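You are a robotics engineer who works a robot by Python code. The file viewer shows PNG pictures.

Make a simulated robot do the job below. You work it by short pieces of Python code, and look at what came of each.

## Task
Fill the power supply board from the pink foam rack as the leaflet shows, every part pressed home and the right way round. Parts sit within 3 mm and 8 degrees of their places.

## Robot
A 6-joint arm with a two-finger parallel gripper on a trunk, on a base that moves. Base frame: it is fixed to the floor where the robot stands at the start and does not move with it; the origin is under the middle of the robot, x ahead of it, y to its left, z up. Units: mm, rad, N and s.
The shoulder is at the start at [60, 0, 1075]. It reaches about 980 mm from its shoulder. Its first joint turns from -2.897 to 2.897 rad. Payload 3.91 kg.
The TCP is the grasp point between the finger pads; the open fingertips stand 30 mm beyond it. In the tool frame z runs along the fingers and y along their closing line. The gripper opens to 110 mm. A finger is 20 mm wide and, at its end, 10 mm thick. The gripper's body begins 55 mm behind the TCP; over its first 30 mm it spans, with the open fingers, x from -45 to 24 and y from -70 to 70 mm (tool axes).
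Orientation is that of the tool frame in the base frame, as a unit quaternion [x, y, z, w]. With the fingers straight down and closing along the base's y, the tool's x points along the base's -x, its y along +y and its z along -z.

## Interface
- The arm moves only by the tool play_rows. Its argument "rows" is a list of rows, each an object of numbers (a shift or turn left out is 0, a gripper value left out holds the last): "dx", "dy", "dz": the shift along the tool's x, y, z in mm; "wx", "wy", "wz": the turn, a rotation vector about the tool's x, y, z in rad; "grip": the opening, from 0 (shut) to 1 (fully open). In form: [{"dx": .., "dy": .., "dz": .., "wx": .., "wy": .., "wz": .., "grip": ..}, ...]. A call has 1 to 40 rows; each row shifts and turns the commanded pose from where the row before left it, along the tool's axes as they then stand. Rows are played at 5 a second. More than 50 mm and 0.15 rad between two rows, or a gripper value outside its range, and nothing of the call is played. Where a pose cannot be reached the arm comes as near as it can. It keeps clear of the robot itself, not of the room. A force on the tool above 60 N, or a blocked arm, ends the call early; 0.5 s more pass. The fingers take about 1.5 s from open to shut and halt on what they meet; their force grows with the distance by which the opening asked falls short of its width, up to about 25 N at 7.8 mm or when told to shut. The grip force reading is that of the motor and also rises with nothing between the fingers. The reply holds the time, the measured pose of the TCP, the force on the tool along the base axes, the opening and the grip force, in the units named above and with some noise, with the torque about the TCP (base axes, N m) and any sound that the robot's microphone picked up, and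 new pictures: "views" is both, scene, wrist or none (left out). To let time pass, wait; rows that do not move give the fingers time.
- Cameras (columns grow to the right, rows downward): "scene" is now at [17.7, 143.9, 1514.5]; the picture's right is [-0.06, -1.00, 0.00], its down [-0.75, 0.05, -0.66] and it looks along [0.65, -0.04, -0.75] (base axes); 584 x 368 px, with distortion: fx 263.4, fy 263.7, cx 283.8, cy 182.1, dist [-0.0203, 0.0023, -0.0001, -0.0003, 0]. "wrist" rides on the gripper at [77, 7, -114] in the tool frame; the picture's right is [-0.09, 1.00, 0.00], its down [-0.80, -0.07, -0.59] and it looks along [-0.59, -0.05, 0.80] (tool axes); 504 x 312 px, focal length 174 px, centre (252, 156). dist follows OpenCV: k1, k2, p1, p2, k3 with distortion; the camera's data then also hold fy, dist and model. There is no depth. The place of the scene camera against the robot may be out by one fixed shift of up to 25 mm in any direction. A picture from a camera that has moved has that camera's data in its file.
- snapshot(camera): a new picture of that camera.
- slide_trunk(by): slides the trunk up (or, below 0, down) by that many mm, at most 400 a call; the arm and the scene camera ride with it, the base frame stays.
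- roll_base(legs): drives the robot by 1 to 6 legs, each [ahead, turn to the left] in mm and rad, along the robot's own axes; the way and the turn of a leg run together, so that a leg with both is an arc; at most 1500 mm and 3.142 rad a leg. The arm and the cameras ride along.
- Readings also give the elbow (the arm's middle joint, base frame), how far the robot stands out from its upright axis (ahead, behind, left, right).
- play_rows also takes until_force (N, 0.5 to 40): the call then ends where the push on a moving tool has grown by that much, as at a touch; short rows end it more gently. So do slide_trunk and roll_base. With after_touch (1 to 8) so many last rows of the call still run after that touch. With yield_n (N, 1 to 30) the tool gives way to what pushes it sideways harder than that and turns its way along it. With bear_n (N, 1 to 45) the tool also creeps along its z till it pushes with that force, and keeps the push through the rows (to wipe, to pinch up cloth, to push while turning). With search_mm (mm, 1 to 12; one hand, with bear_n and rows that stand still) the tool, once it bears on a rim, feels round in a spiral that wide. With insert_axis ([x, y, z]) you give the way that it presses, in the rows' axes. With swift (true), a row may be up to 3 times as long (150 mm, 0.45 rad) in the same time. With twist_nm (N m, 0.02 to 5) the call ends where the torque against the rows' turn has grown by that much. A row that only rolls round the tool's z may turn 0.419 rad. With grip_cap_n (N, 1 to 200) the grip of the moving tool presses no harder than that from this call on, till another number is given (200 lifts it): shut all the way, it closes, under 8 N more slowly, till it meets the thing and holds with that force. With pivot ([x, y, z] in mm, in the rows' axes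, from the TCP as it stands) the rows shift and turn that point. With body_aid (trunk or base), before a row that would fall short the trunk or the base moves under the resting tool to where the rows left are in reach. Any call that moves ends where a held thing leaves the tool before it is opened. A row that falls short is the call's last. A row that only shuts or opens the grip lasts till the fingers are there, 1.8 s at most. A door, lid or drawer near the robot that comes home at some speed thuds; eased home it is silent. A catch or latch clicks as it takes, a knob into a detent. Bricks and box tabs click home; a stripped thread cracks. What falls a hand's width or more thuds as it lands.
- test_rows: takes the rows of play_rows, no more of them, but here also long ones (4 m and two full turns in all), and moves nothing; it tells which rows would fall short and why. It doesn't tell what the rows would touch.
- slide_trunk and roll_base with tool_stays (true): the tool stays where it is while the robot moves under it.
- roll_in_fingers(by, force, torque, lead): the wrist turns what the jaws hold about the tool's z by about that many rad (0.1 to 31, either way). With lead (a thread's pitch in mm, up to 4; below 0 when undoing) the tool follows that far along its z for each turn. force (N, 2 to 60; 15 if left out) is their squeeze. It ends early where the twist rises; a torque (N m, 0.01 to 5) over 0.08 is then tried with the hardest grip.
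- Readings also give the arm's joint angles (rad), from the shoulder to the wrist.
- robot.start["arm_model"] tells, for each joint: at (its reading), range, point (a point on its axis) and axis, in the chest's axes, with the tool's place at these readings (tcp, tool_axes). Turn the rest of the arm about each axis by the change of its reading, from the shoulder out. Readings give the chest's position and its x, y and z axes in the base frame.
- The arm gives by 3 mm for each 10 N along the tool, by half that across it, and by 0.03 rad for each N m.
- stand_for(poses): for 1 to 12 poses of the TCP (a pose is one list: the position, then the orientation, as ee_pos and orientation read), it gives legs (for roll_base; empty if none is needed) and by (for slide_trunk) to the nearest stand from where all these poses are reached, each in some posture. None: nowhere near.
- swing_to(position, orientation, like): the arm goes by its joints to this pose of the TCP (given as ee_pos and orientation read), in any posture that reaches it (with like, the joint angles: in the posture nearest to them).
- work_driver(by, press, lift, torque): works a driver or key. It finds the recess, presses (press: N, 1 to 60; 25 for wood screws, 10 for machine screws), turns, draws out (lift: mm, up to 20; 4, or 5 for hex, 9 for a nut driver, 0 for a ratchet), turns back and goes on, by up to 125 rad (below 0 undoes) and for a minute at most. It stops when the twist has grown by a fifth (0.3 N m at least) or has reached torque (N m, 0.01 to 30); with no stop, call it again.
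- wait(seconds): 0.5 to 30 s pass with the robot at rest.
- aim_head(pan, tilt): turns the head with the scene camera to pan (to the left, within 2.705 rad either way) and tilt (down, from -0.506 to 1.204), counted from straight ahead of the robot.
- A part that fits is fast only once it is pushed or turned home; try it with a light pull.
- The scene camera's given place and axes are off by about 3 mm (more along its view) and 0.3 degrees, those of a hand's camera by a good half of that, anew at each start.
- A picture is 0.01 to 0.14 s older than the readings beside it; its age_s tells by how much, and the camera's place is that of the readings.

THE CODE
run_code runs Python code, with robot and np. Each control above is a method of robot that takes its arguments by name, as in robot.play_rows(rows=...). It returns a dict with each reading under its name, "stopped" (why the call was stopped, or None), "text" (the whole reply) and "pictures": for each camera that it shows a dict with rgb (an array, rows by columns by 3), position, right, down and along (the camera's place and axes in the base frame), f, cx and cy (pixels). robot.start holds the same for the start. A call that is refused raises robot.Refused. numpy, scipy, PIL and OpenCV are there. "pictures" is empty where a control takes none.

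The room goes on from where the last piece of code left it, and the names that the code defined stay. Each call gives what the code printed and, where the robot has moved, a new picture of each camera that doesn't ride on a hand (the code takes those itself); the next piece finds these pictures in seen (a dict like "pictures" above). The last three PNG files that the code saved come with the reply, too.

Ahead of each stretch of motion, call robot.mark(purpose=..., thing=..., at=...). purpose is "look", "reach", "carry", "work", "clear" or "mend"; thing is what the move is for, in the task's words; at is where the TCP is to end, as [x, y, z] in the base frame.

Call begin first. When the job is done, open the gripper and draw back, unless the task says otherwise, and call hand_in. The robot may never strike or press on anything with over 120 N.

Request:
begin()

```text
The code runs in /workdir/runs/start0.
time: 0.0
ee_pos: [292.8, -314.3, 1050.0]
orientation: [0.001, 1.0, 0.0, -0.001]
contact_force: [0.0, -0.3, 0.2]
ft_torque: [0.0, -0.06, 0.01]
opening: 109.8
finger_force: 0.0
joint angles: [0.934, 0.12, 0.0, 2.159, 0.0, 0.864, -0.934]
elbow: [112.4, -71.0, 1467.6]
trunk travel left (down, up): [-500.0, 110.0]
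robot x, y, heading: [-1.7, 0.4, 0.002]
stands out: [350.0, 260.0, 263.0, 384.0]
chest position: [-1.2, 0.5, 1073.3]
chest axes: [[1.0, 0.0001, 0.0], [-0.0001, 1.0, 0.0], [0.0, 0.0, 1.0]]
head pan, tilt: [-0.065, 0.855]
at 0 s; pictures: scene
```

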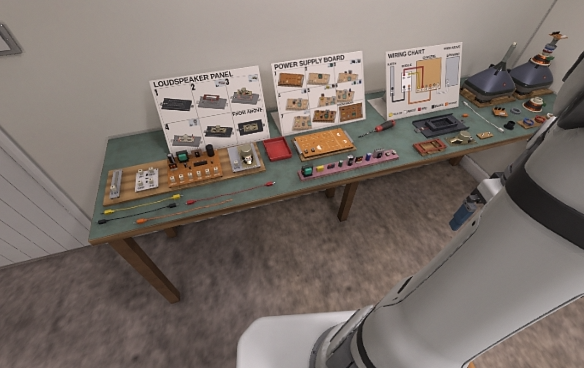

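```python
import pprint, cv2
from PIL import Image
s=robot.start
for k,v in s.items():
    if k not in('pictures','text'): print(k, v)
for k,p in s['pictures'].items():
    print(k,{a:(b if a!='rgb' else b.shape) for a,b in p.items()})
def save(img,name,scale=1,box=None):
    if box is not None:
        img=img[box[1]:box[3],box[0]:box[2]]
    im=Image.fromarray(img)
    if scale!=1: im=im.resize((int(im.width*scale),int(im.height*scale)),Image.BICUBIC)
    im.save(name)
p=s['pictures']['scene']
save(p['rgb'],'a.png',6,(250,40,430,195))
r=robot.snapshot(camera='wrist')
print(r.keys())
w=r['pictures']['wrist']
print({a:(b if a!='rgb' else b.shape) for a,b in w.items()})
save(w['rgb'],'b.png',2)
```

```text
stopped None
time 0.0
ee_pos [292.8, -314.3, 1050.0]
orientation [0.001, 1.0, 0.0, -0.001]
contact_force [0.0, -0.3, 0.2]
ft_torque [0.0, -0.06, 0.01]
opening 109.8
finger_force 0.0
joint angles [0.934, 0.12, 0.0, 2.159, 0.0, 0.864, -0.934]
elbow [112.4, -71.0, 1467.6]
trunk travel left (down, up) [-500.0, 110.0]
robot x, y, heading [-1.7, 0.4, 0.002]
stands out [350.0, 260.0, 263.0, 384.0]
chest position [-1.2, 0.5, 1073.3]
chest axes [[1.0, 0.0001, 0.0], [-0.0001, 1.0, 0.0], [0.0, 0.0, 1.0]]
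head pan, tilt [-0.065, 0.855]
arm_model {'at': [0.93305, 0.11956, 0.0, 2.15897, 0.0, 0.86307, -0.93305], 'range': [[-2.86234, 2.86234], [-1.46608, 2.05949], [0.0, 0.0], [0.03491, 2.56563], [-2.86234, 2.86234], [-2.00713, 2.00713], [-3.00197, 3.00197]], 'point': [[60.0, 0.0, -159.8], [60.0, 0.0, 0.2], [68.5, -11.5, 119.3], [110.7, -68.5, 392.8], [178.9, -160.5, 344.5], [292.7, -314.1, 180.9], [292.7, -314.1, 110.9]], 'axis': [[0.0, 0.0, -1.0], [0.8034, 0.5954, 0.0], [0.0, 0.0, 0.0], [0.8034, 0.5954, 0.0], [0.4524, -0.6104, -0.6502], [0.8034, 0.5954, 0.0], [-0.0001, 0.0, -1.0]], 'slides': [False, False, False, False, False, False, False], 'tcp': [292.7, -314.1, -24.1], 'tool_axes': [[-1.0, 0.0, 0.0001], [0.0, 1.0, 0.0], [-0.0001, 0.0, -1.0]]}
scene {'position': array([  17.7,  143.9, 1514.5]), 'right': array([-0.0645, -0.9979,  0.    ]), 'down': array([-0.7531,  0.0487, -0.6561]), 'along': array([ 0.6547, -0.0423, -0.7547]), 'f': 263.4, 'cx': 283.8, 'cy': 182.1, 'fy': 263.7, 'dist': array([-0.0203,  0.0023, -0.0001, -0.0003,  0.    ]), 'model': 'radial', 'age_s': 0.039, 'rgb': (368, 584, 3)}
wrist {'position': array([ 215.1, -307.3, 1165.4]), 'right': array([ 8.770e-02,  9.961e-01, -1.000e-04]), 'down': array([ 0.8016, -0.0705,  0.5938]), 'along': array([ 0.5915, -0.0521, -0.8047]), 'f': 174.4, 'cx': 252.0, 'cy': 156.0, 'age_s': 0.053, 'rgb': (312, 504, 3)}
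dict_keys(['stopped', 'text', 'taken', 'pictures'])
{'position': array([ 215.1, -307.3, 1165.4]), 'right': array([ 8.770e-02,  9.961e-01, -1.000e-04]), 'down': array([ 0.8016, -0.0705,  0.5938]), 'along': array([ 0.5915, -0.0521, -0.8047]), 'f': 174.4, 'cx': 252.0, 'cy': 156.0, 'age_s': 0.053, 'rgb': (312, 504, 3)}
at 0 s; pictures: a.png, b.png
```

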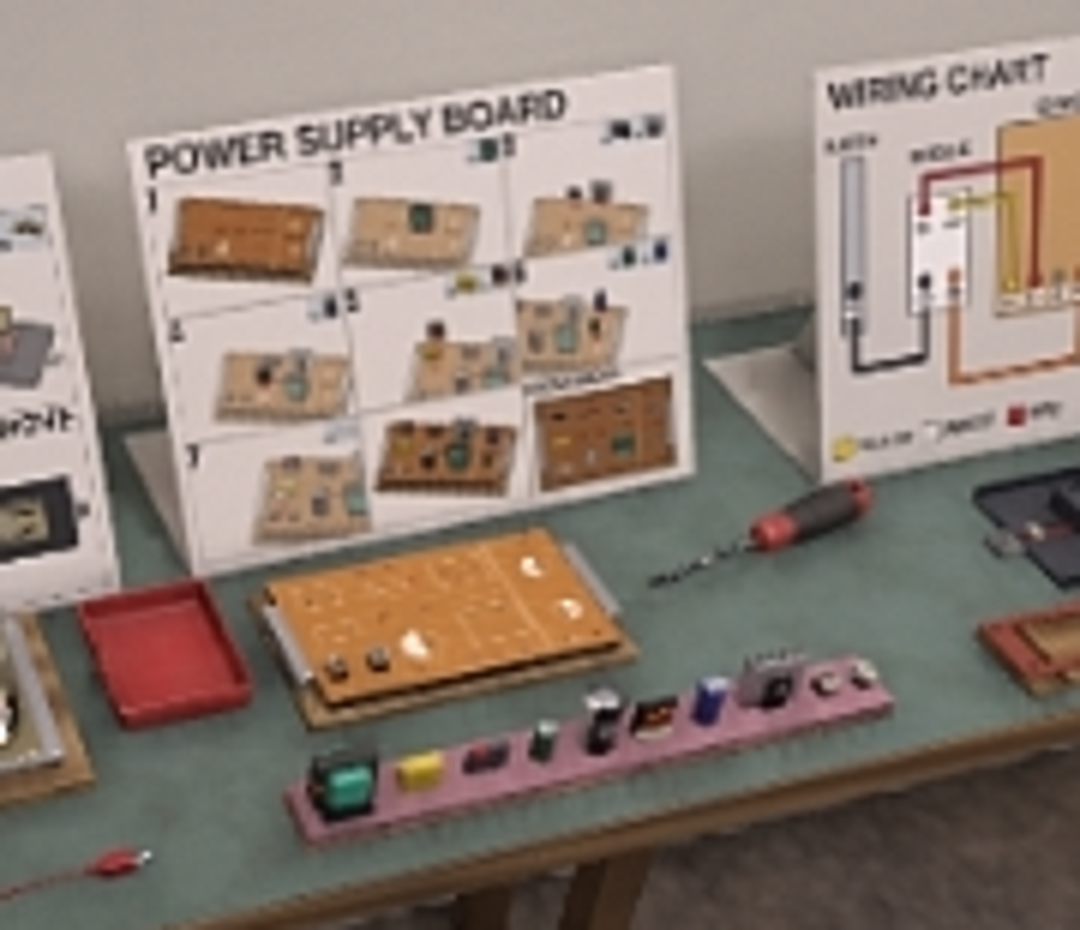

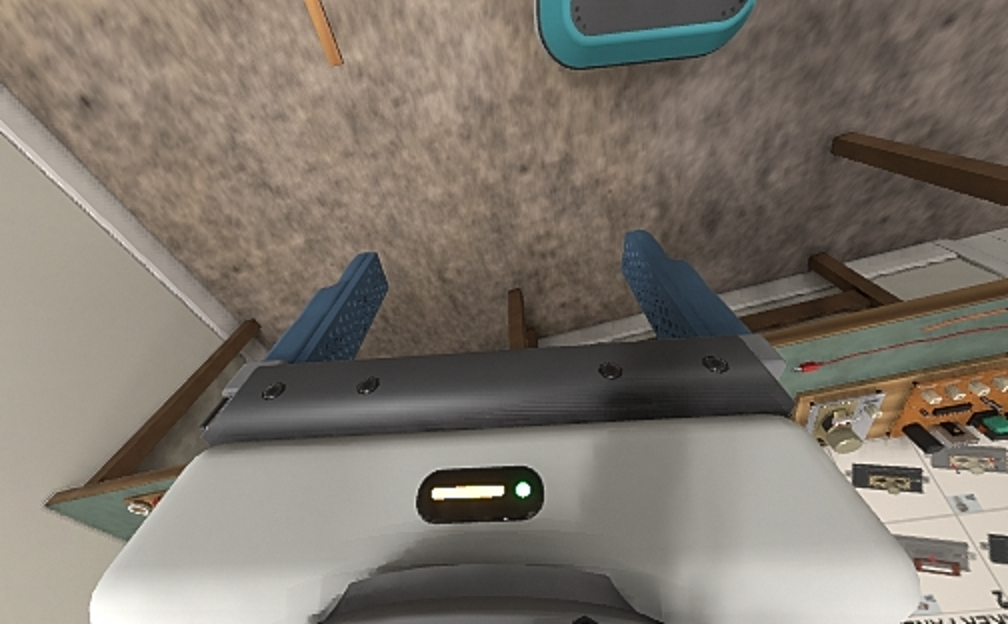

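```python
from scipy.spatial.transform import Rotation as Rot
def ray(p,u,v):
    fy=p.get('fy',p['f'])
    K=np.array([[p['f'],0,p['cx']],[0,fy,p['cy']],[0,0,1.]])
    if 'dist' in p:
        x,y=cv2.undistortPoints(np.array([[[u,v]]],float),K,np.array(p['dist'],float)).ravel()
    else: x,y=(u-p['cx'])/p['f'],(v-p['cy'])/fy
    d=x*p['right']+y*p['down']+p['along']
    return d/np.linalg.norm(d)
def hit(p,u,v,z):
    d=ray(p,u,v); return p['position']+d*(z-p['position'][2])/d[2]
def proj(p,X):
    X=np.atleast_2d(np.array(X,float))-p['position']
    c=np.stack([X@p['right'],X@p['down'],X@p['along']],1)
    x=c[:,0]/c[:,2];y=c[:,1]/c[:,2]
    if 'dist' in p:
        k1,k2,p1,p2,k3=p['dist']; r2=x*x+y*y; f=1+k1*r2+k2*r2**2+k3*r2**3
        x,y=x*f+2*p1*x*y+p2*(r2+2*x*x), y*f+p1*(r2+2*y*y)+2*p2*x*y
    return np.stack([x*p['f']+p['cx'],y*p.get('fy',p['f'])+p['cy']],1)
np.set_printoptions(precision=1,suppress=True,linewidth=160)
p0=s['pictures']['scene']
save(p0['rgb'],'a.png',4,(60,120,380,330))
save(p0['rgb'],'b.png',4,(300,40,584,240))
print(hit(p0,177,303,0),hit(p0,344,221,0))
for z in (700,750,800,850,900):
    print(z,hit(p0,89,242,z),hit(p0,300,193,z),hit(p0,520,134,z),hit(p0,324,143,z),hit(p0,348,166,z),hit(p0,108,139,z))
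```

```text
[494.8 698.9  -0. ] [ 957.8 -324.8    0. ]
700 [494.4 787.1 700. ] [663.2  38.  700. ] [  963.9 -1092.9   700. ] [ 955.2 -106.4  700. ] [ 798.5 -185.4  700. ] [1053.6  926.8  700. ]
750 [465.1 747.6 750. ] [623.6  44.5 750. ] [  905.8 -1017.    750. ] [897.7 -91.  750. ] [ 750.5 -165.1  750. ] [990.  878.7 750. ]
800 [435.8 708.1 800. ] [583.9  51.  800. ] [ 847.7 -941.   800. ] [840.1 -75.7 800. ] [ 702.6 -144.9  800. ] [926.4 830.7 800. ]
850 [406.6 668.7 850. ] [544.3  57.5 850. ] [ 789.7 -865.1  850. ] [782.6 -60.3 850. ] [ 654.7 -124.7  850. ] [862.8 782.6 850. ]
900 [377.3 629.2 900. ] [504.7  64.  900. ] [ 731.6 -789.2  900. ] [725.  -44.9 900. ] [ 606.8 -104.5  900. ] [799.2 734.6 900. ]
at 0 s; pictures: a.png, b.png
```

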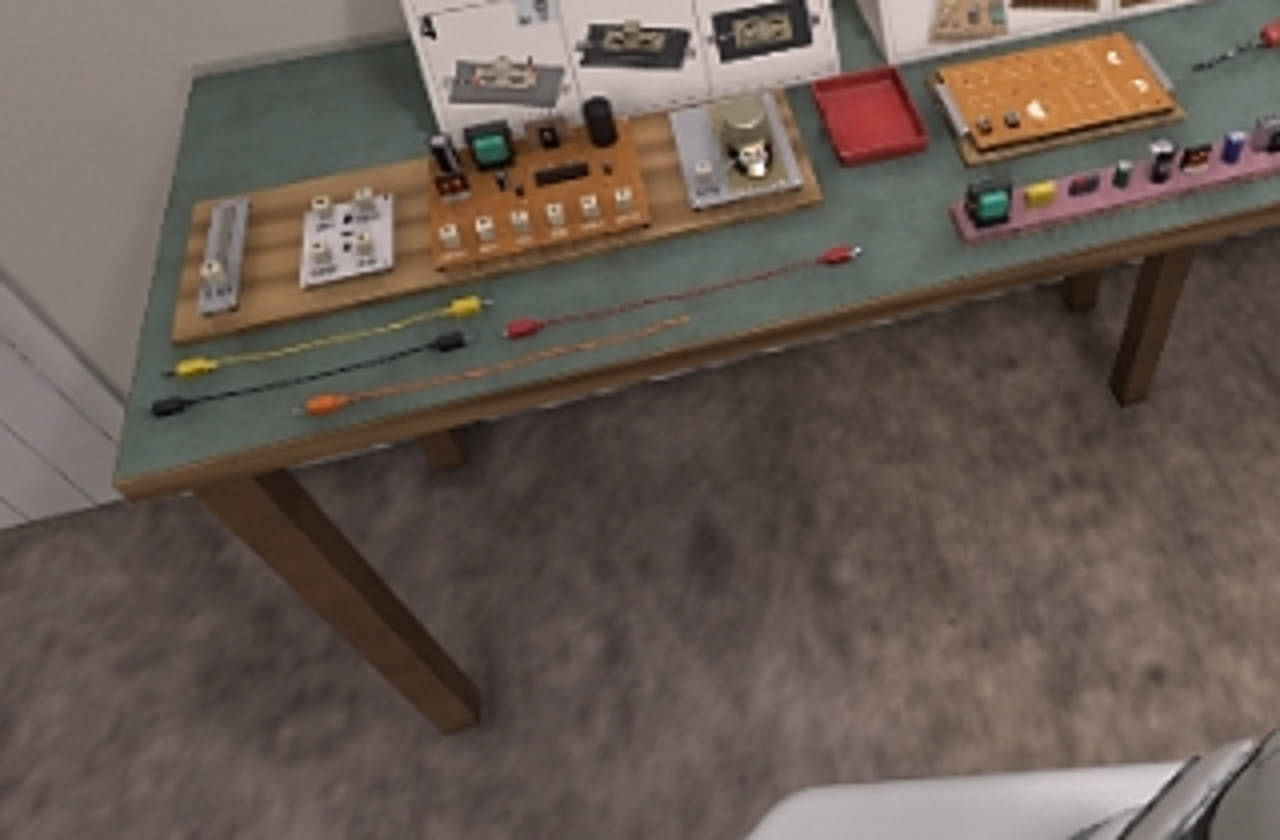

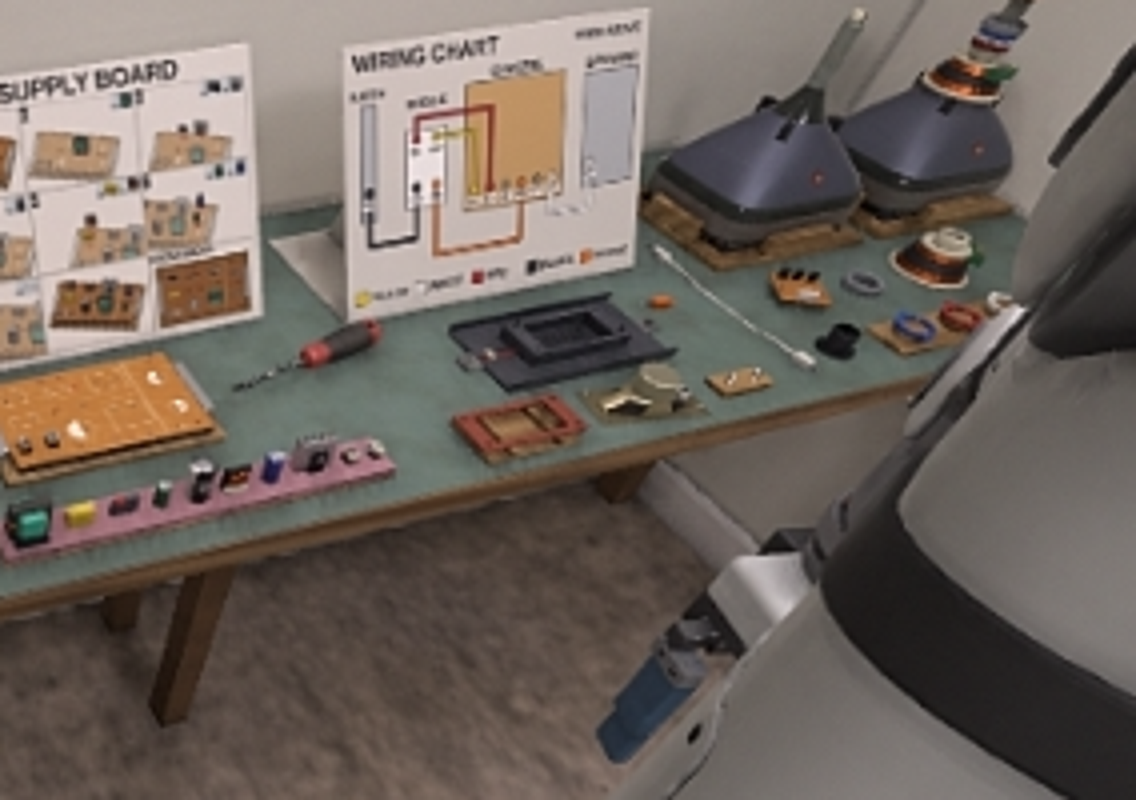

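```python
robot.mark(purpose="reach",thing="power supply board and pink foam rack",at=[712,-486,1050])
r=robot.roll_base(legs=[[0,-0.622],[433,0],[0,0.865]])
print(r['text'])
p1=r['pictures']['scene']
save(p1['rgb'],'a.png',2)
```

```text
time: 7.9
ee_pos: [730.0, -488.0, 1050.9]
orientation: [-0.137, 0.991, -0.001, 0.002]
contact_force: [0.2, 0.0, 0.7]
ft_torque: [0.0, -0.01, 0.01]
opening: 109.8
finger_force: 0.0
joint angles: [0.934, 0.117, 0.0, 2.162, 0.002, 0.859, -0.935]
elbow: [489.6, -300.6, 1468.7]
trunk travel left (down, up): [-500.0, 110.0]
robot x, y, heading: [360.2, -264.5, 0.273]
stands out: [350.0, 260.0, 263.0, 384.0]
chest position: [364.3, -265.1, 1074.8]
chest axes: [[0.9633, 0.2685, -0.0002], [-0.2685, 0.9633, 0.0002], [0.0003, -0.0001, 1.0]]
head pan, tilt: [-0.065, 0.855]
at 8 s; pictures: scene, a.png
```

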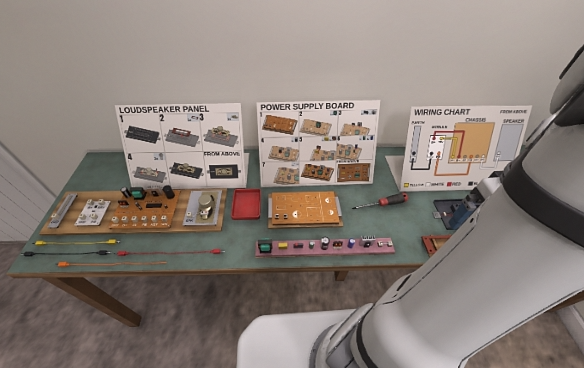

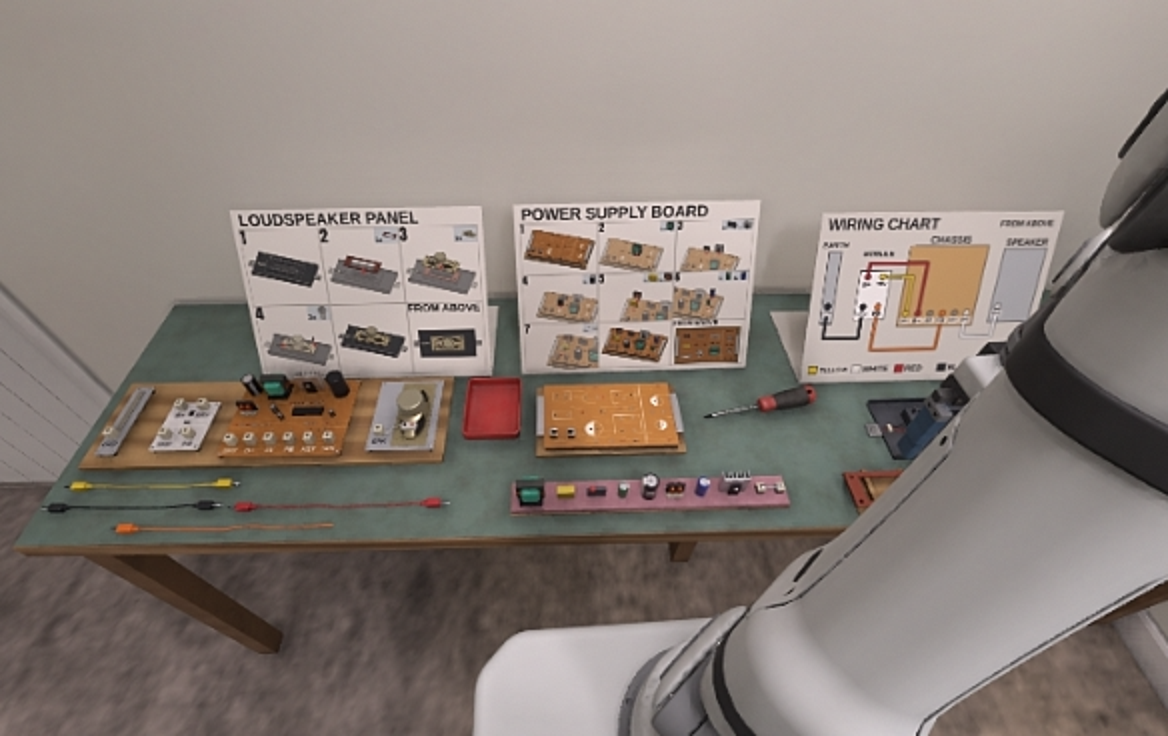

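```python
def snap(cam,n=1):
    ps=[robot.snapshot(camera=cam)['pictures'][cam] for i in range(n)]
    p=dict(ps[-1]); p['rgb']=np.clip(np.mean([q['rgb'].astype(float) for q in ps],0)+.5,0,255).astype(np.uint8)
    for k in('position','right','down','along'): p[k]=np.mean([q[k] for q in ps],0)
    return p
p1=snap('scene',8)
print({a:b for a,b in p1.items() if a!='rgb'})
save(p1['rgb'],'a.png',9,(250,95,390,192))
save(p1['rgb'],'b.png',8,(245,185,405,265))
def tri(obs):
    A=np.zeros((3,3));b=np.zeros(3)
    for p,u,v in obs:
        d=ray(p,u,v);M=np.eye(3)-np.outer(d,d);A+=M;b+=M@p['position']
    X=np.linalg.solve(A,b)
    return X,[np.round(proj(p,X)[0]-[u,v],1) for p,u,v in obs]
print(tri([(p0,88.5,240.5),(p1,7.5,274)]))
print(tri([(p0,319,147.5),(p1,297,214)]))
print(tri([(p0,271,64),(p1,256.5,102)]))
print(tri([(p0,362,51),(p1,380,99.5)]))
print(tri([(p0,365.5,119),(p1,372.5,183)]))
w=snap('wrist',3); save(w['rgb'],'c.png',2)
```

```text
{'position': array([ 342.6, -121.1, 1514.5]), 'right': array([ 0.2, -1. , -0. ]), 'down': array([-0.7, -0.2, -0.7]), 'along': array([ 0.6,  0.1, -0.8]), 'f': 263.4, 'cx': 283.8, 'cy': 182.1, 'fy': 263.7, 'dist': array([-0.,  0., -0., -0.,  0.]), 'model': 'radial', 'age_s': 0.035}
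(array([464.2, 742.8, 759.4]), [array([0.3, 0.3]), array([-0.3, -0.3])])
(array([846.7, -60. , 769.2]), [array([0.2, 0.2]), array([-0.2, -0.4])])
(array([1087.2,  128.2, 1023.2]), [array([-0.3, -0.5]), array([0.3, 0.6])])
(array([1197.5, -280.2, 1019.2]), [array([-0.2, -0.3]), array([0.2, 0.5])])
(array([1049. , -316.8,  759.5]), [array([-0.1, -0. ]), array([0.1, 0.1])])
at 8 s; pictures: a.png, b.png, c.png
```

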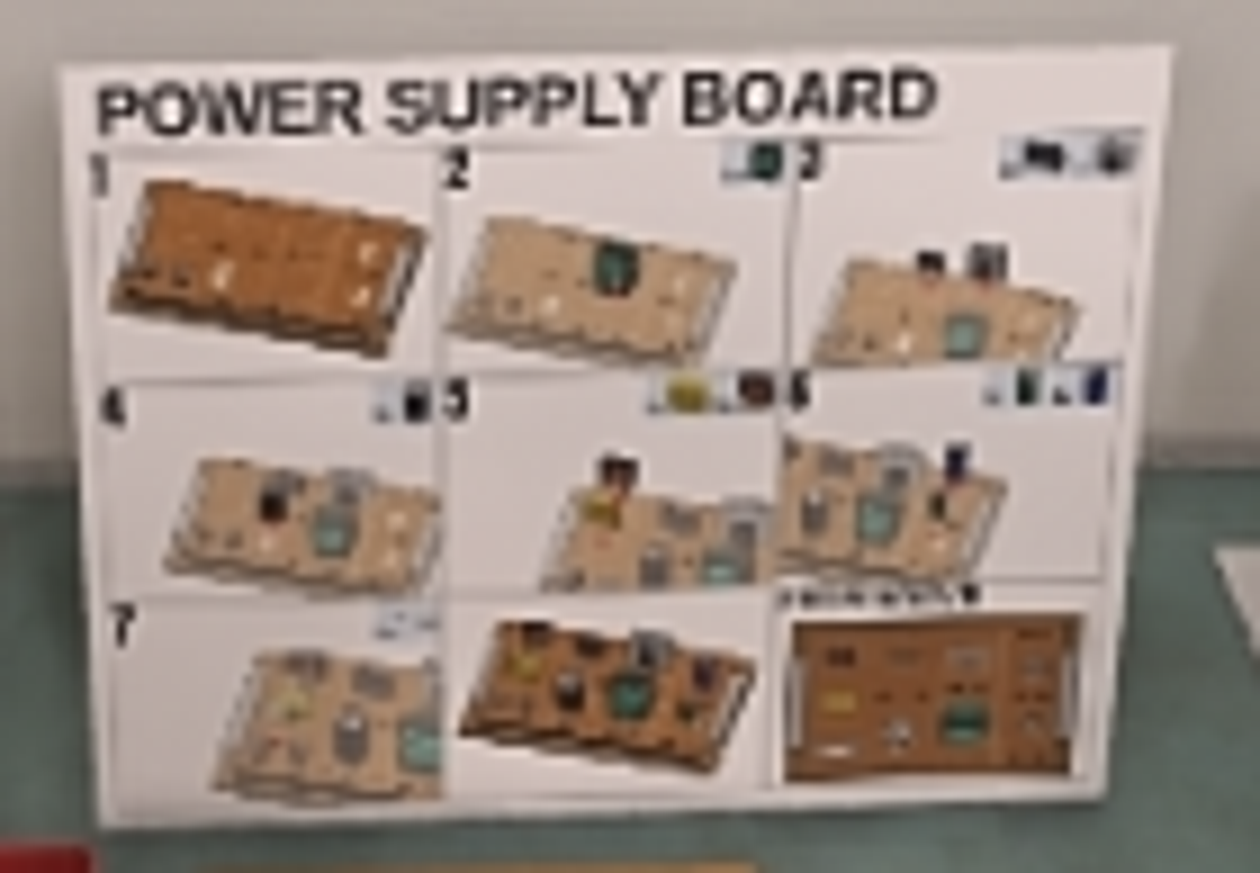

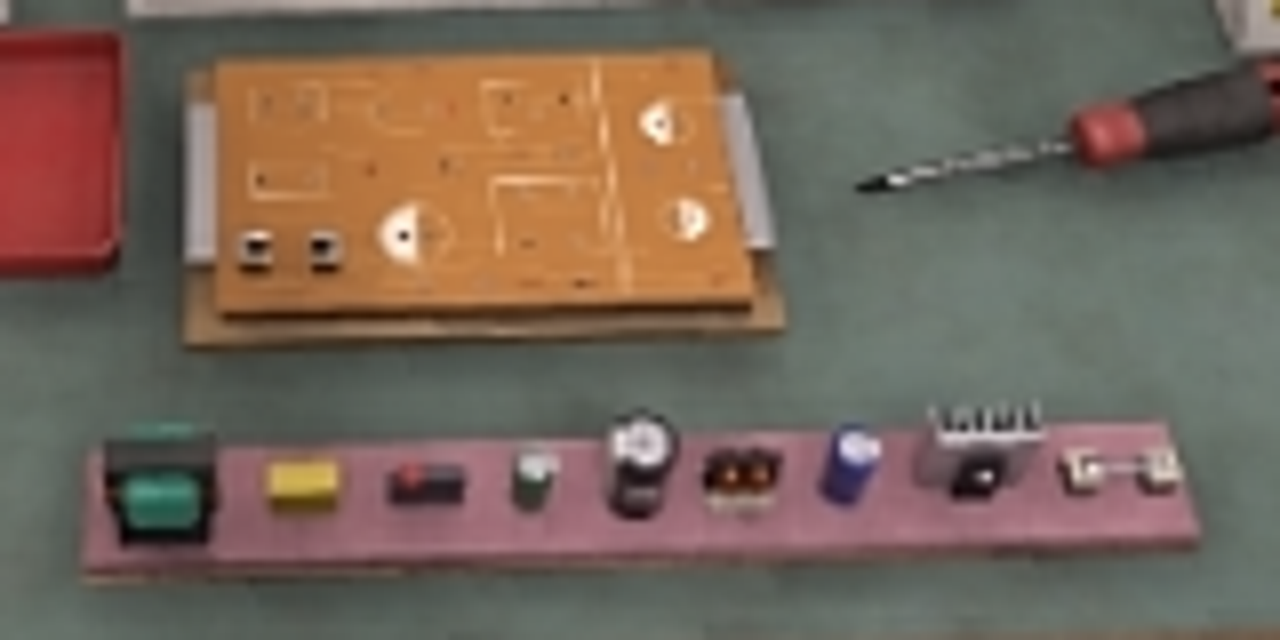

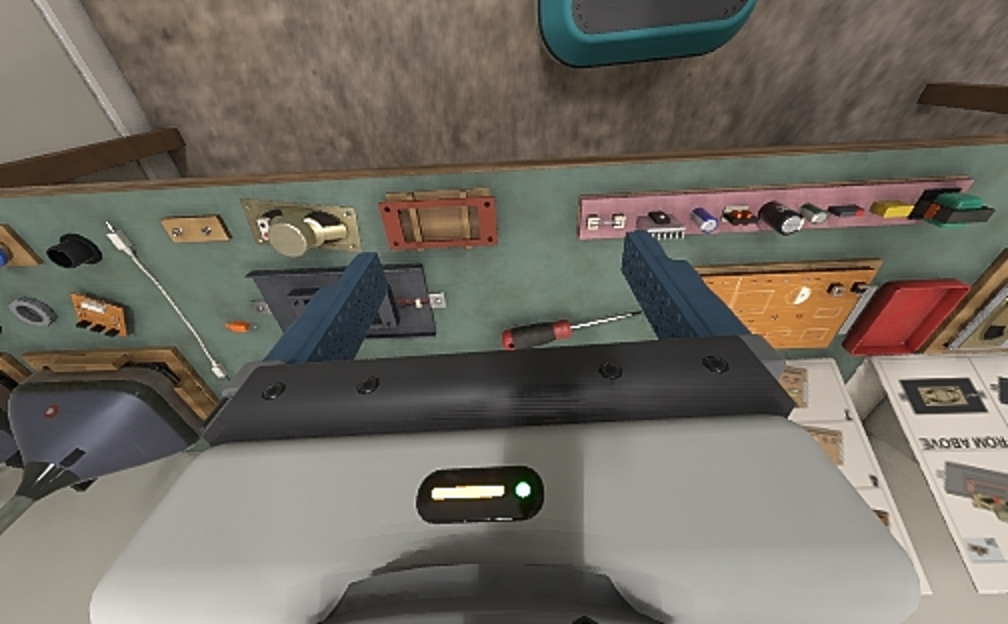

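```python
np.set_printoptions(precision=2,suppress=True,linewidth=160)
def sb(u,v): return (245+u/8-.5+.0625,185+v/8-.5+.0625)
a=hit(p1,*sb(85,570),770);b=hit(p1,*sb(1198,535),770)
print('rack',a,b,np.arctan2((b-a)[0],-(b-a)[1]))
a=hit(p1,*sb(218,310),780);b=hit(p1,*sb(755,297),780)
print('board',a,b,np.arctan2((b-a)[0],-(b-a)[1]))
a=hit(p1,9,273.5,760);b=hit(p1,410,264,760)
print('edge',a,b,np.arctan2((b-a)[0],-(b-a)[1]))
PH=0.245
Rb=Rot.from_euler('z',PH).as_matrix()
def B(X): return np.asarray(X,float)@Rb      # base -> bench (n,t,z)
def W(X): return np.asarray(X,float)@Rb.T
for nm,uv,z in [('b fl',(218,310),780),('b fr',(755,297),780),('b bl',(217,62),780),('b br',(710,50),780),('r fl',(85,570),770),('r fr',(1198,535),770),('r bl',(90,445),770),('r br',(1165,422),770),('trafo',(163,490),790)]:
    print(nm,B(hit(p1,*sb(*uv),z)))
for X in ([1087.2,128.2,1023.2],[1197.5,-280.2,1019.2],[1049,-316.8,759.5],[730,-488,1050.9],[360.2,-264.5,0]): print(B(X))
```

```text
rack [669.96  36.   770.  ] [ 770.41 -376.79  770.  ] 0.2386878696721038
board [785.54  11.95 780.  ] [ 836.56 -201.56  780.  ] 0.23457596002862705
edge [465.65 737.33 760.  ] [ 743.52 -424.22  760.  ] 0.23481037850763542
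b fl [ 764.97 -178.95  780.  ]
b fr [ 762.69 -398.46  780.  ]
b bl [ 894.22 -179.56  780.  ]
b br [ 892.67 -400.91  780.  ]
r fl [ 658.69 -127.58  770.  ]
r fr [ 656.01 -552.4   770.  ]
r bl [ 711.19 -127.83  770.  ]
r br [ 704.49 -554.27  770.  ]
trafo [ 680.3  -157.87  790.  ]
[1085.83 -139.34 1023.2 ]
[1093.78 -562.29 1019.2 ]
[ 940.83 -561.78  759.5 ]
[ 589.83 -650.49 1050.9 ]
[ 285.29 -343.97    0.  ]
at 8 s; pictures: none, as the robot has not moved
```

```python
from scipy.spatial.transform import Slerp
PH=0.235
Rb=Rot.from_euler('z',PH).as_matrix()
R0=np.array([[-1,0,0],[0,1,0],[0,0,-1.]])
def ori(yaw=0,tilt=0):
    # bench-frame tool orientation; tilt>0 points the fingers ahead
    return Rot.from_euler('z',yaw).as_matrix()@Rot.from_euler('y',-tilt).as_matrix()@R0
state={}
def upd(r):
    state['r']=r
    state['p']=B(r['ee_pos']); state['R']=Rb.T@Rot.from_quat(r['orientation']).as_matrix()
    return r
upd(r); state['g']=1.0
def show(r=None):
    r=r or state['r']
    e=Rot.from_matrix(state['R']@R0.T).as_euler('ZYX')
    print('t',r['time'],'p',state['p'],'yaw,pitch,roll deg',np.degrees(e),'F',B(r['contact_force']),'T',B(r['ft_torque']),'open',r['opening'],'ff',r['finger_force'],'stop',r['stopped'])
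    std=('time','ee_pos','orientation','contact_force','ft_torque','opening','finger_force','joint angles','elbow','trunk travel','robot x','stands out','chest ','head pan')
    for l in r['text'].split('\n'):
        if not l.startswith(std): print('   ',l)
def plan(wps,speed=40.,wspeed=0.13,grip=None,gspan=(0,1),blend=25.,start=None):
    p,R=start or (state['p'],state['R'])
    P=[p]+[np.array(w[0],float) for w in wps]; Rs=[R]+[w[1] for w in wps]
    seg=[max(np.linalg.norm(P[i+1]-P[i]),Rot.from_matrix(Rs[i].T@Rs[i+1]).magnitude()/wspeed*speed,1e-3) for i in range(len(wps))]
    S=np.r_[0,np.cumsum(seg)]; L=S[-1]; P=np.array(P)
    sl=Slerp(S,Rot.from_matrix(np.array(Rs)))
    def pos(s):
        b=min(blend,s,L-s)
        ss=np.clip(s+np.linspace(-b,b,9),0,L)
        return np.array([np.interp(ss,S,P[:,k]).mean() for k in range(3)])
    n=int(np.ceil(L/speed))
    while True:
        n+=1
        v=np.minimum(1,np.minimum(np.arange(1,n+1)*.4,np.arange(n,0,-1)*.3))
        if L/v.sum()<=speed: break
    ss=np.clip(np.cumsum(v)/v.sum()*L,0,L)
    rows=[];g0=state['g']
    for i,s_ in enumerate(ss):
        q=pos(s_);Q=sl(s_).as_matrix()
        d=R.T@(q-p);w=Rot.from_matrix(R.T@Q).as_rotvec()
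        row=dict(dx=d[0],dy=d[1],dz=d[2],wx=w[0],wy=w[1],wz=w[2])
        if grip is not None and (i+1)/n>=gspan[0]: row['grip']=grip
        rows.append({k:float(x) for k,x in row.items()});p,R=q,Q
    return rows
def go(wps,test=False,kw={},**k):
    rows=plan(wps,**k)
    if test:
        print(len(rows),robot.test_rows(rows=rows)['text']);return
    r=upd(robot.play_rows(rows=rows,**kw))
    if k.get('grip') is not None: state['g']=k['grip']
    show();return r
def mark(purpose,thing,at): robot.mark(purpose=purpose,thing=thing,at=[float(x) for x in W(at)])
def toB(p):
    p=dict(p)
    for k in('position','right','down','along'): p[k]=B(p[k])
    return p
pics={}
def wsnap(name,n=6):
    p=toB(snap('wrist',n)); p['tp']=state['p'].copy(); p['tR']=state['R'].copy(); p['open']=state['r']['opening']; pics[name]=p; return p
def wsave(p,name,scale=2.5,box=(0,0,504,200)):
    img=p['rgb'][box[1]:box[3],box[0]:box[2]][::-1,::-1]
    save(np.ascontiguousarray(img),name,scale)
pics['s1']=toB(p1);pics['s0']=toB(p0)
wsnap('w0')
print(state['p'])
T1=([745,-320,900],ori(0,0))
go([T1],test=True)
mark('look','pink foam rack and power supply board',T1[0])
go([T1])
p=wsnap('w1'); wsave(p,'a.png',3)
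```

```text
[ 596.31 -644.56 1050.9 ]
12 every row is in reach
t 10.8 p [ 746.48 -320.11  897.4 ] yaw,pitch,roll deg [-0.02  0.03 -0.23] F [-0.27  0.17  0.7 ] T [ 0.01 -0.01  0.03] open 109.8 ff 0.0 stop None
    joints allow a turn about the tool's z of: [2.967, -2.967]
at 11 s; pictures: scene, a.png
```

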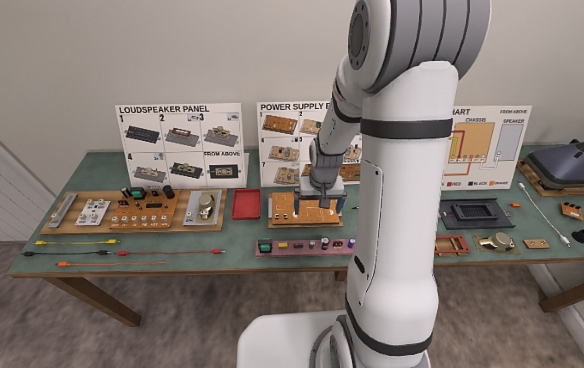

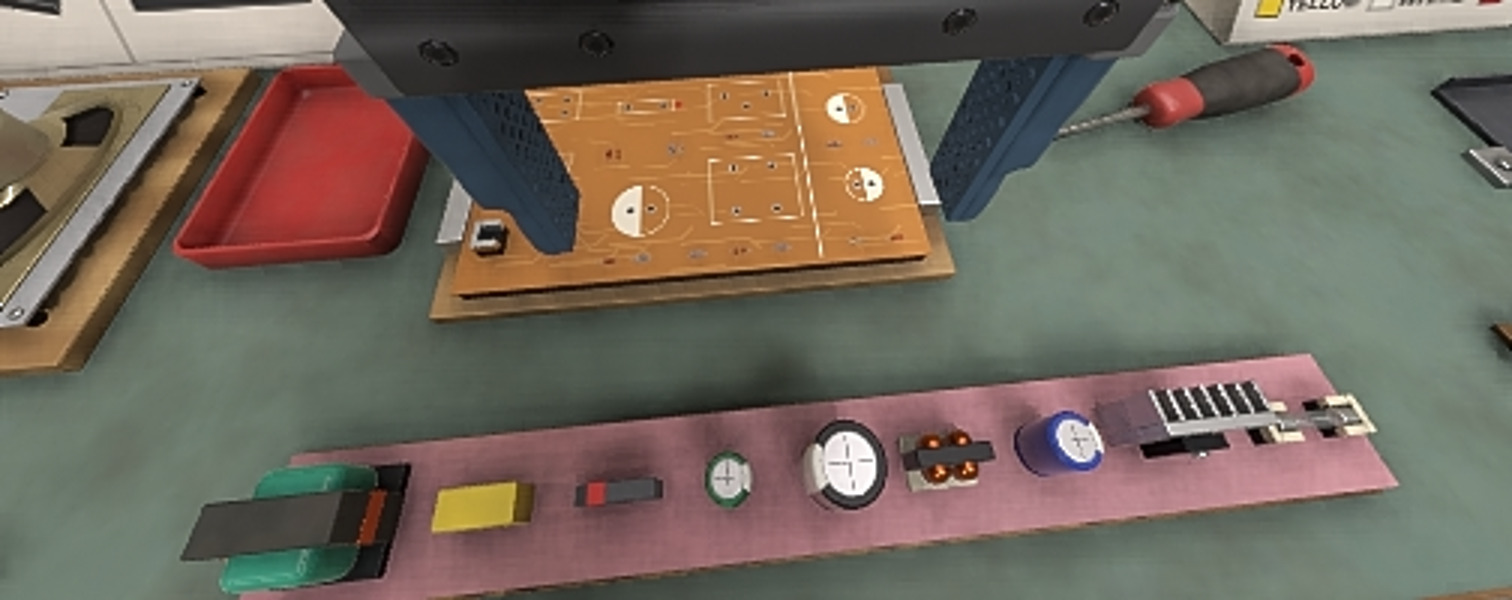

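```python
L1=([862,-345,955],ori(0,np.radians(55)))
go([L1],test=True)
mark('look','leaflet',L1[0])
go([L1])
p=wsnap('l1'); wsave(p,'a.png',4,(80,0,424,190))
print(state['r']['joint angles'])
```

```text
10 every row is in reach
t 13.4 p [ 860.12 -345.37  958.1 ] yaw,pitch,roll deg [ -0.53 -54.97   0.52] F [-0.14 -1.    0.2 ] T [ 0.01  0.03 -0.03] open 109.8 ff 0.0 stop None
    joints allow a turn about the tool's z of: [2.967, -2.967]
[0.056, 0.433, 0.0, 2.429, -0.028, -0.679, 0.016]
at 13 s; pictures: scene, a.png
```

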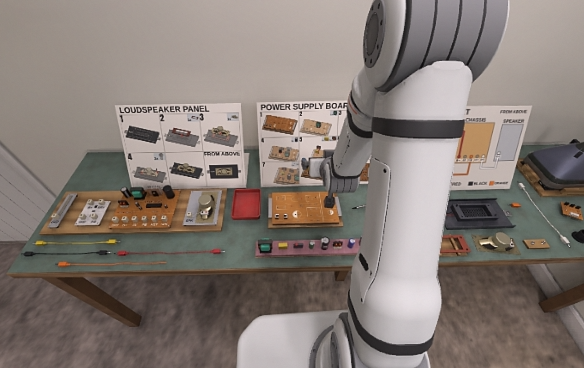

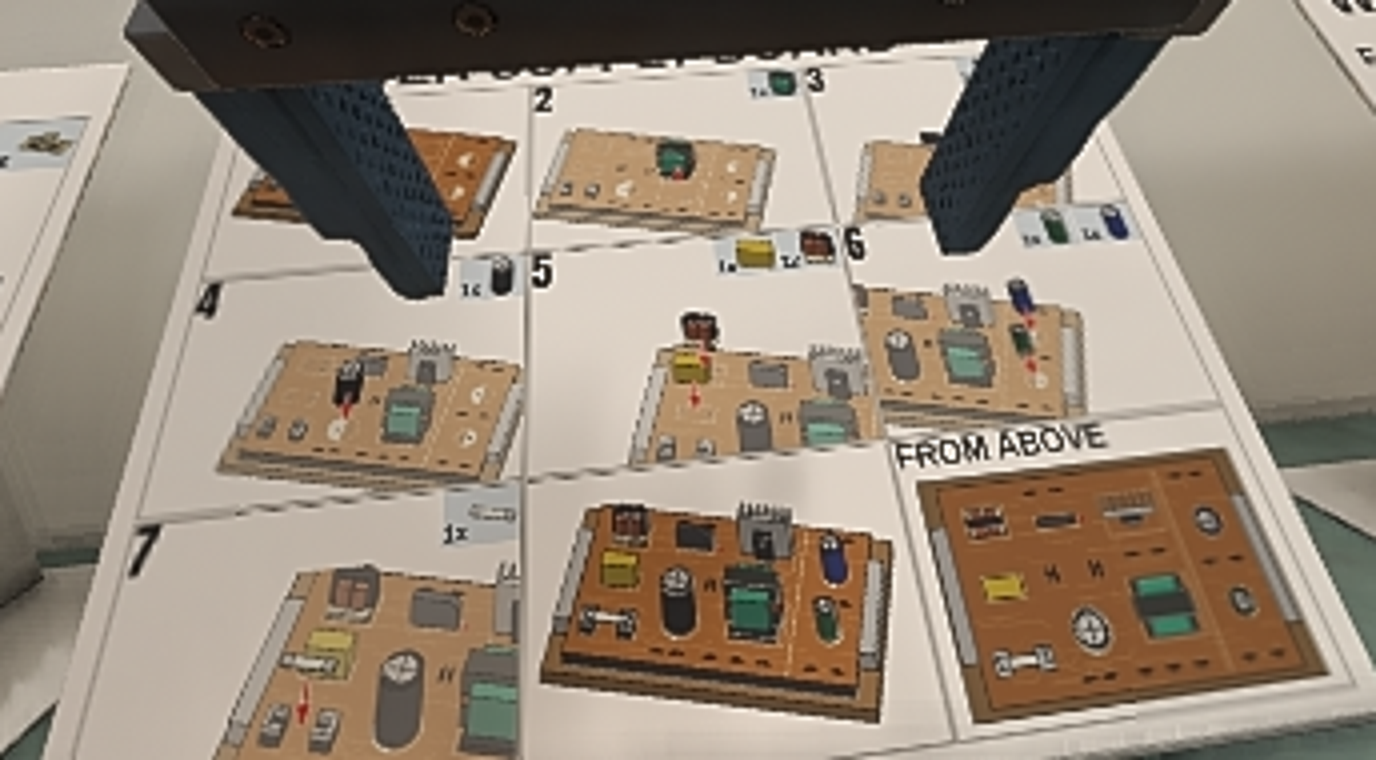

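```python
l1=pics['l1'];s1=pics['s1']
def unflip(u,v,scale,box): # pixel in a wsave picture -> raw pixel
    return (box[2]-1-((u+.5)/scale-.5), box[3]-1-((v+.5)/scale-.5))
bx=(80,0,424,190)
def sa(u,v): return (250+(u+.5)/9-.5,95+(v+.5)/9-.5)
for a,b in [((753,608),(630,697)),((1165,604),(965,722)),((1003,586),(838,700)),((674,158),(617,268)),((1328,672),(1072,770))]:
    X,e=tri([(l1,*unflip(*a,4,bx)),(s1,*sa(*b))]);print(X,e,'n-0.577(z-760)=',X[0]-0.577*(X[2]-760))
for X in ([1087.2,128.2,1023.2],[1197.5,-280.2,1019.2],[1049,-316.8,759.5]): 
    X=B(X);print(X,X[0]-0.577*(X[2]-760))
L2=([940,-420,872],ori(0,np.radians(58)))
go([L2],test=True)
```

```text
[ 991.91 -359.87  780.99] [array([ 4. , -2.1]), array([ 1.7, -0.5])] n-0.577(z-760)= 979.7938621374595
[ 934.73 -481.98  813.76] [array([5.6, 4. ]), array([1.1, 1.3])] n-0.577(z-760)= 903.7093320478937
[ 948.8  -436.04  814.19] [array([6.5, 2.7]), array([1.9, 1.1])] n-0.577(z-760)= 917.530114666882
[1055.4  -344.76  954.93] [array([ 3.4, -1. ]), array([ 1.9, -0.3])] n-0.577(z-760)= 942.9203874577292
[ 925.47 -525.65  794.71] [array([4.5, 4.1]), array([0.6, 1.2])] n-0.577(z-760)= 905.4392322272711
[1087.17 -128.47 1023.2 ] 935.3016626395414
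[1099.34 -551.33 1019.2 ] 949.7849192052607
[ 946.4  -552.34  759.5 ] 946.6913862476089
6 every row is in reach
at 13 s; pictures: scene
```

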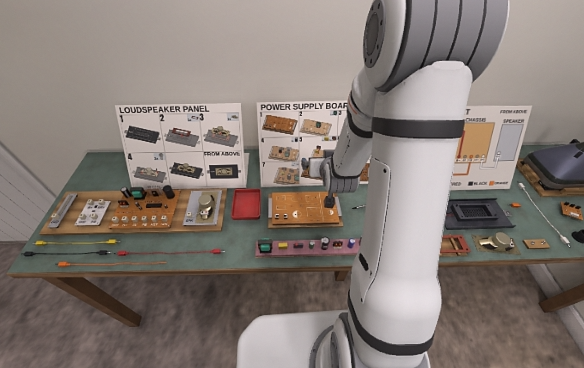

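```python
w0=pics['w0'];w1=pics['w1']
save(w0['rgb'],'a.png',6,(270,70,504,200))
save(w1['rgb'],'b.png',4,(100,60,440,200))
save(l1['rgb'],'c.png',3,(0,0,504,200))
```

```text
at 13 s; pictures: a.png, b.png, c.png
```

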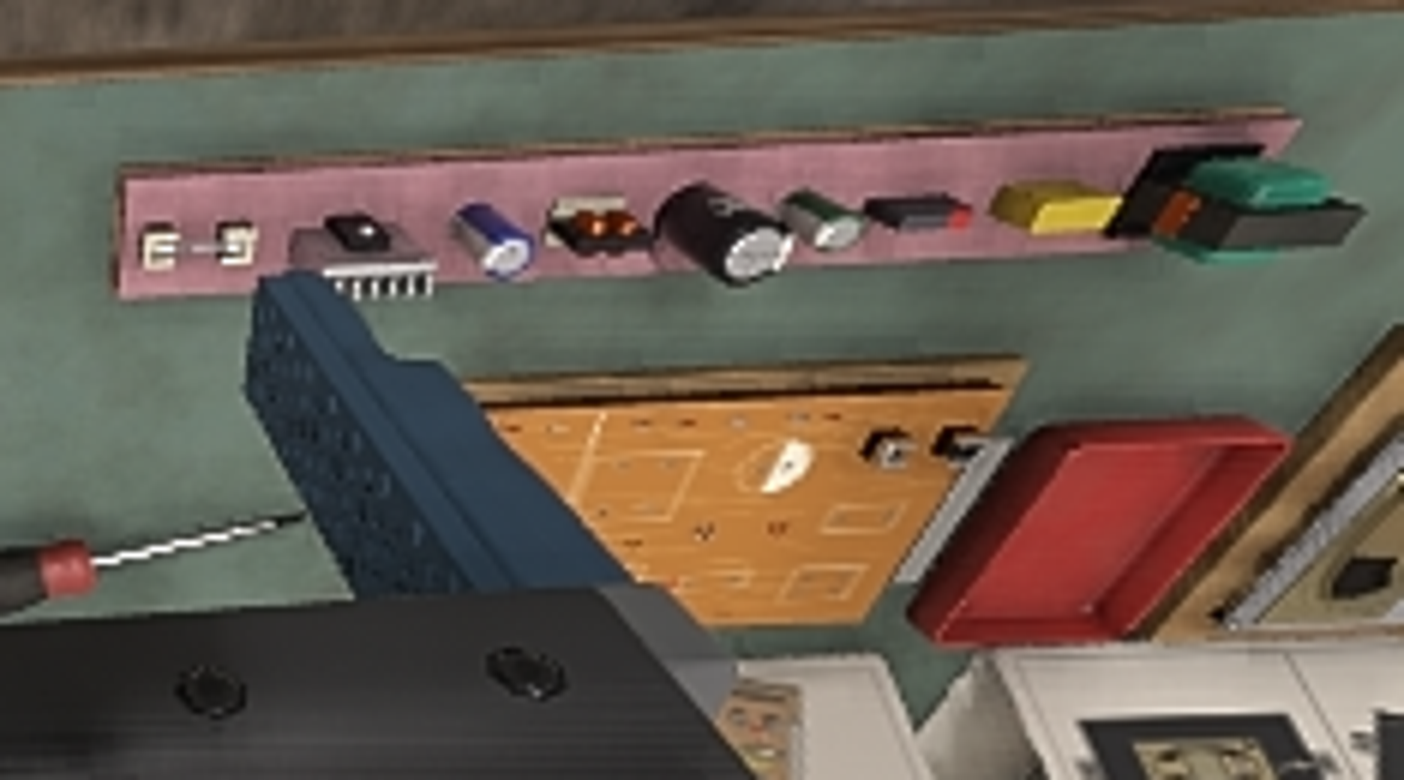

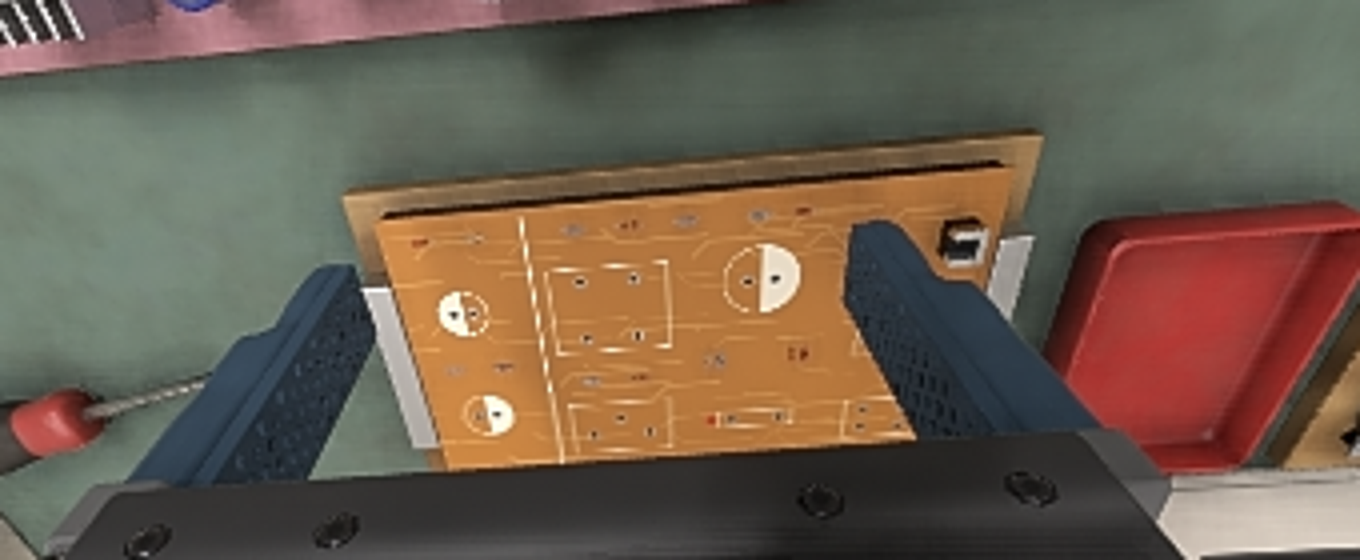

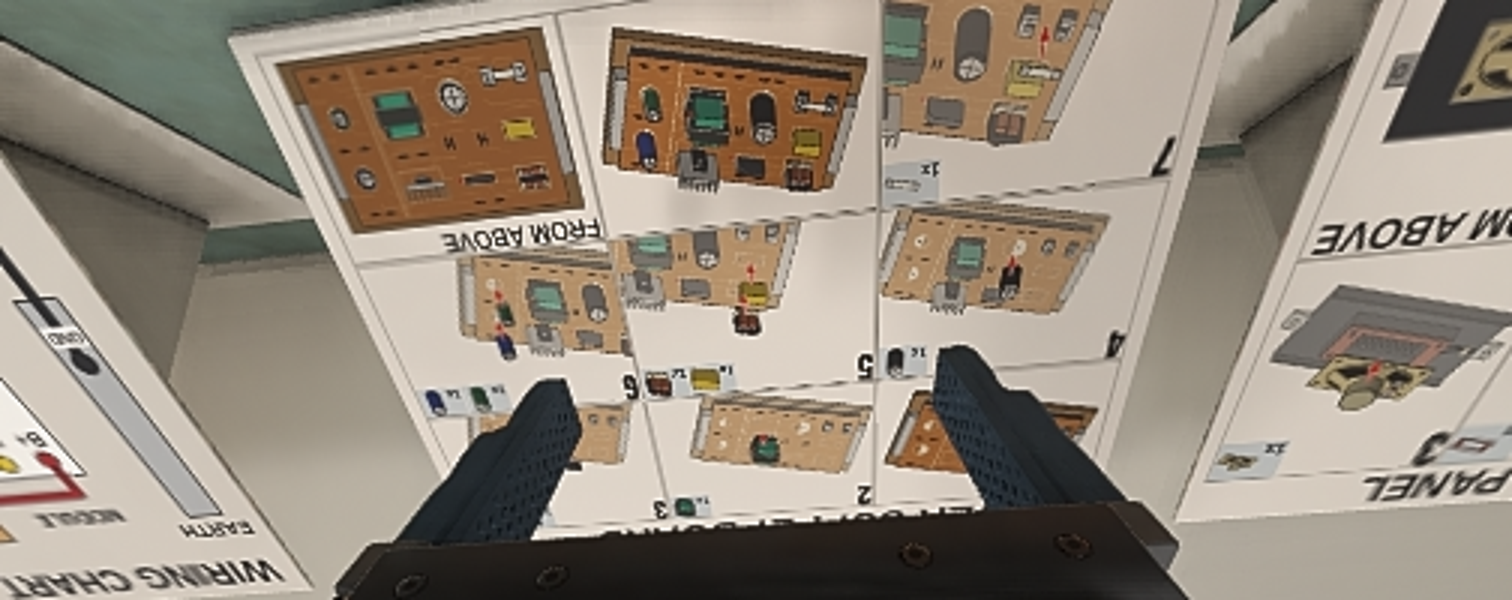

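```python
def px(u,v,scale,box): return (box[0]+(u+.5)/scale-.5, box[1]+(v+.5)/scale-.5)
A=lambda u,v:px(u,v,6,(270,70)); Bq=lambda u,v:px(u,v,4,(100,60)); F1=lambda u,v:unflip(u,v,3,(0,0,504,200))
for nm,a,b in [('bigcap hole',A(789,466),Bq(775,279)),('wood corner',A(1028,358),Bq(1043,134)),('foam br',A(119,298),F1(1310,355)),('foam fr',A(125,179),F1(1398,484)),('screwdriver',A(92,567),Bq(97,412)),('bigcap top',A(756,256),F1(848,462)),('trafo top',A(1365,212),F1(180,559))]:
    X,e=tri([(w0,*a),(w1,*b)]);print(nm,X,e)
for z in (750,760,770): print(hit(l1,*px(230,38,3,(0,0)),z),hit(l1,*px(600,6,3,(0,0)),z),hit(w0,*A(885,657),z))
```

```text
bigcap hole [ 793.29 -262.24  783.27] [array([-0.1,  0.3]), array([ 0.1, -0.5])]
wood corner [ 754.44 -168.27  765.16] [array([-0.2,  0.2]), array([ 0.2, -0.5])]
foam br [ 703.42 -559.04  772.32] [array([-0., -0.]), array([0. , 0.1])]
foam fr [ 656.04 -560.38  770.89] [array([-0.1,  0.2]), array([-0.1, -0.4])]
screwdriver [ 845.1  -560.49  768.65] [array([ 0. , -0.5]), array([-0. ,  0.8])]
bigcap top [ 679.63 -343.96  812.48] [array([-0.,  0.]), array([ 0., -0.])]
trafo top [ 673.09 -143.19  813.62] [array([ 0.2, -0.1]), array([-0.4,  0.3])]
[ 954.53 -578.62  750.  ] [ 961.87 -407.9   750.  ] [ 947.64 -119.24  750.  ]
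[ 943.53 -567.29  760.  ] [ 950.52 -404.66  760.  ] [ 937.28 -131.81  760.  ]
[ 932.53 -555.95  770.  ] [ 939.18 -401.43  770.  ] [ 926.92 -144.38  770.  ]
at 13 s; pictures: none, as the robot has not moved
```

```python
L2=([942,-410,874],ori(0,np.radians(58)))
mark('look','leaflet',L2[0])
go([L2],kw=dict())
p=wsnap('l2',10); wsave(p,'a.png',3,(0,0,504,200))
wsave(p,'b.png',7,(60,0,260,130)); wsave(p,'c.png',7,(220,0,420,130))
```

```text
t 15.1 p [ 942.69 -411.51  875.8 ] yaw,pitch,roll deg [  0.13 -57.84   0.1 ] F [ 0.75 -0.28 -0.6 ] T [-0.01 -0.04  0.01] open 109.8 ff 0.0 stop None
    joints allow a turn about the tool's z of: [2.967, -2.967]
at 15 s; pictures: scene, a.png, b.png, c.png
```

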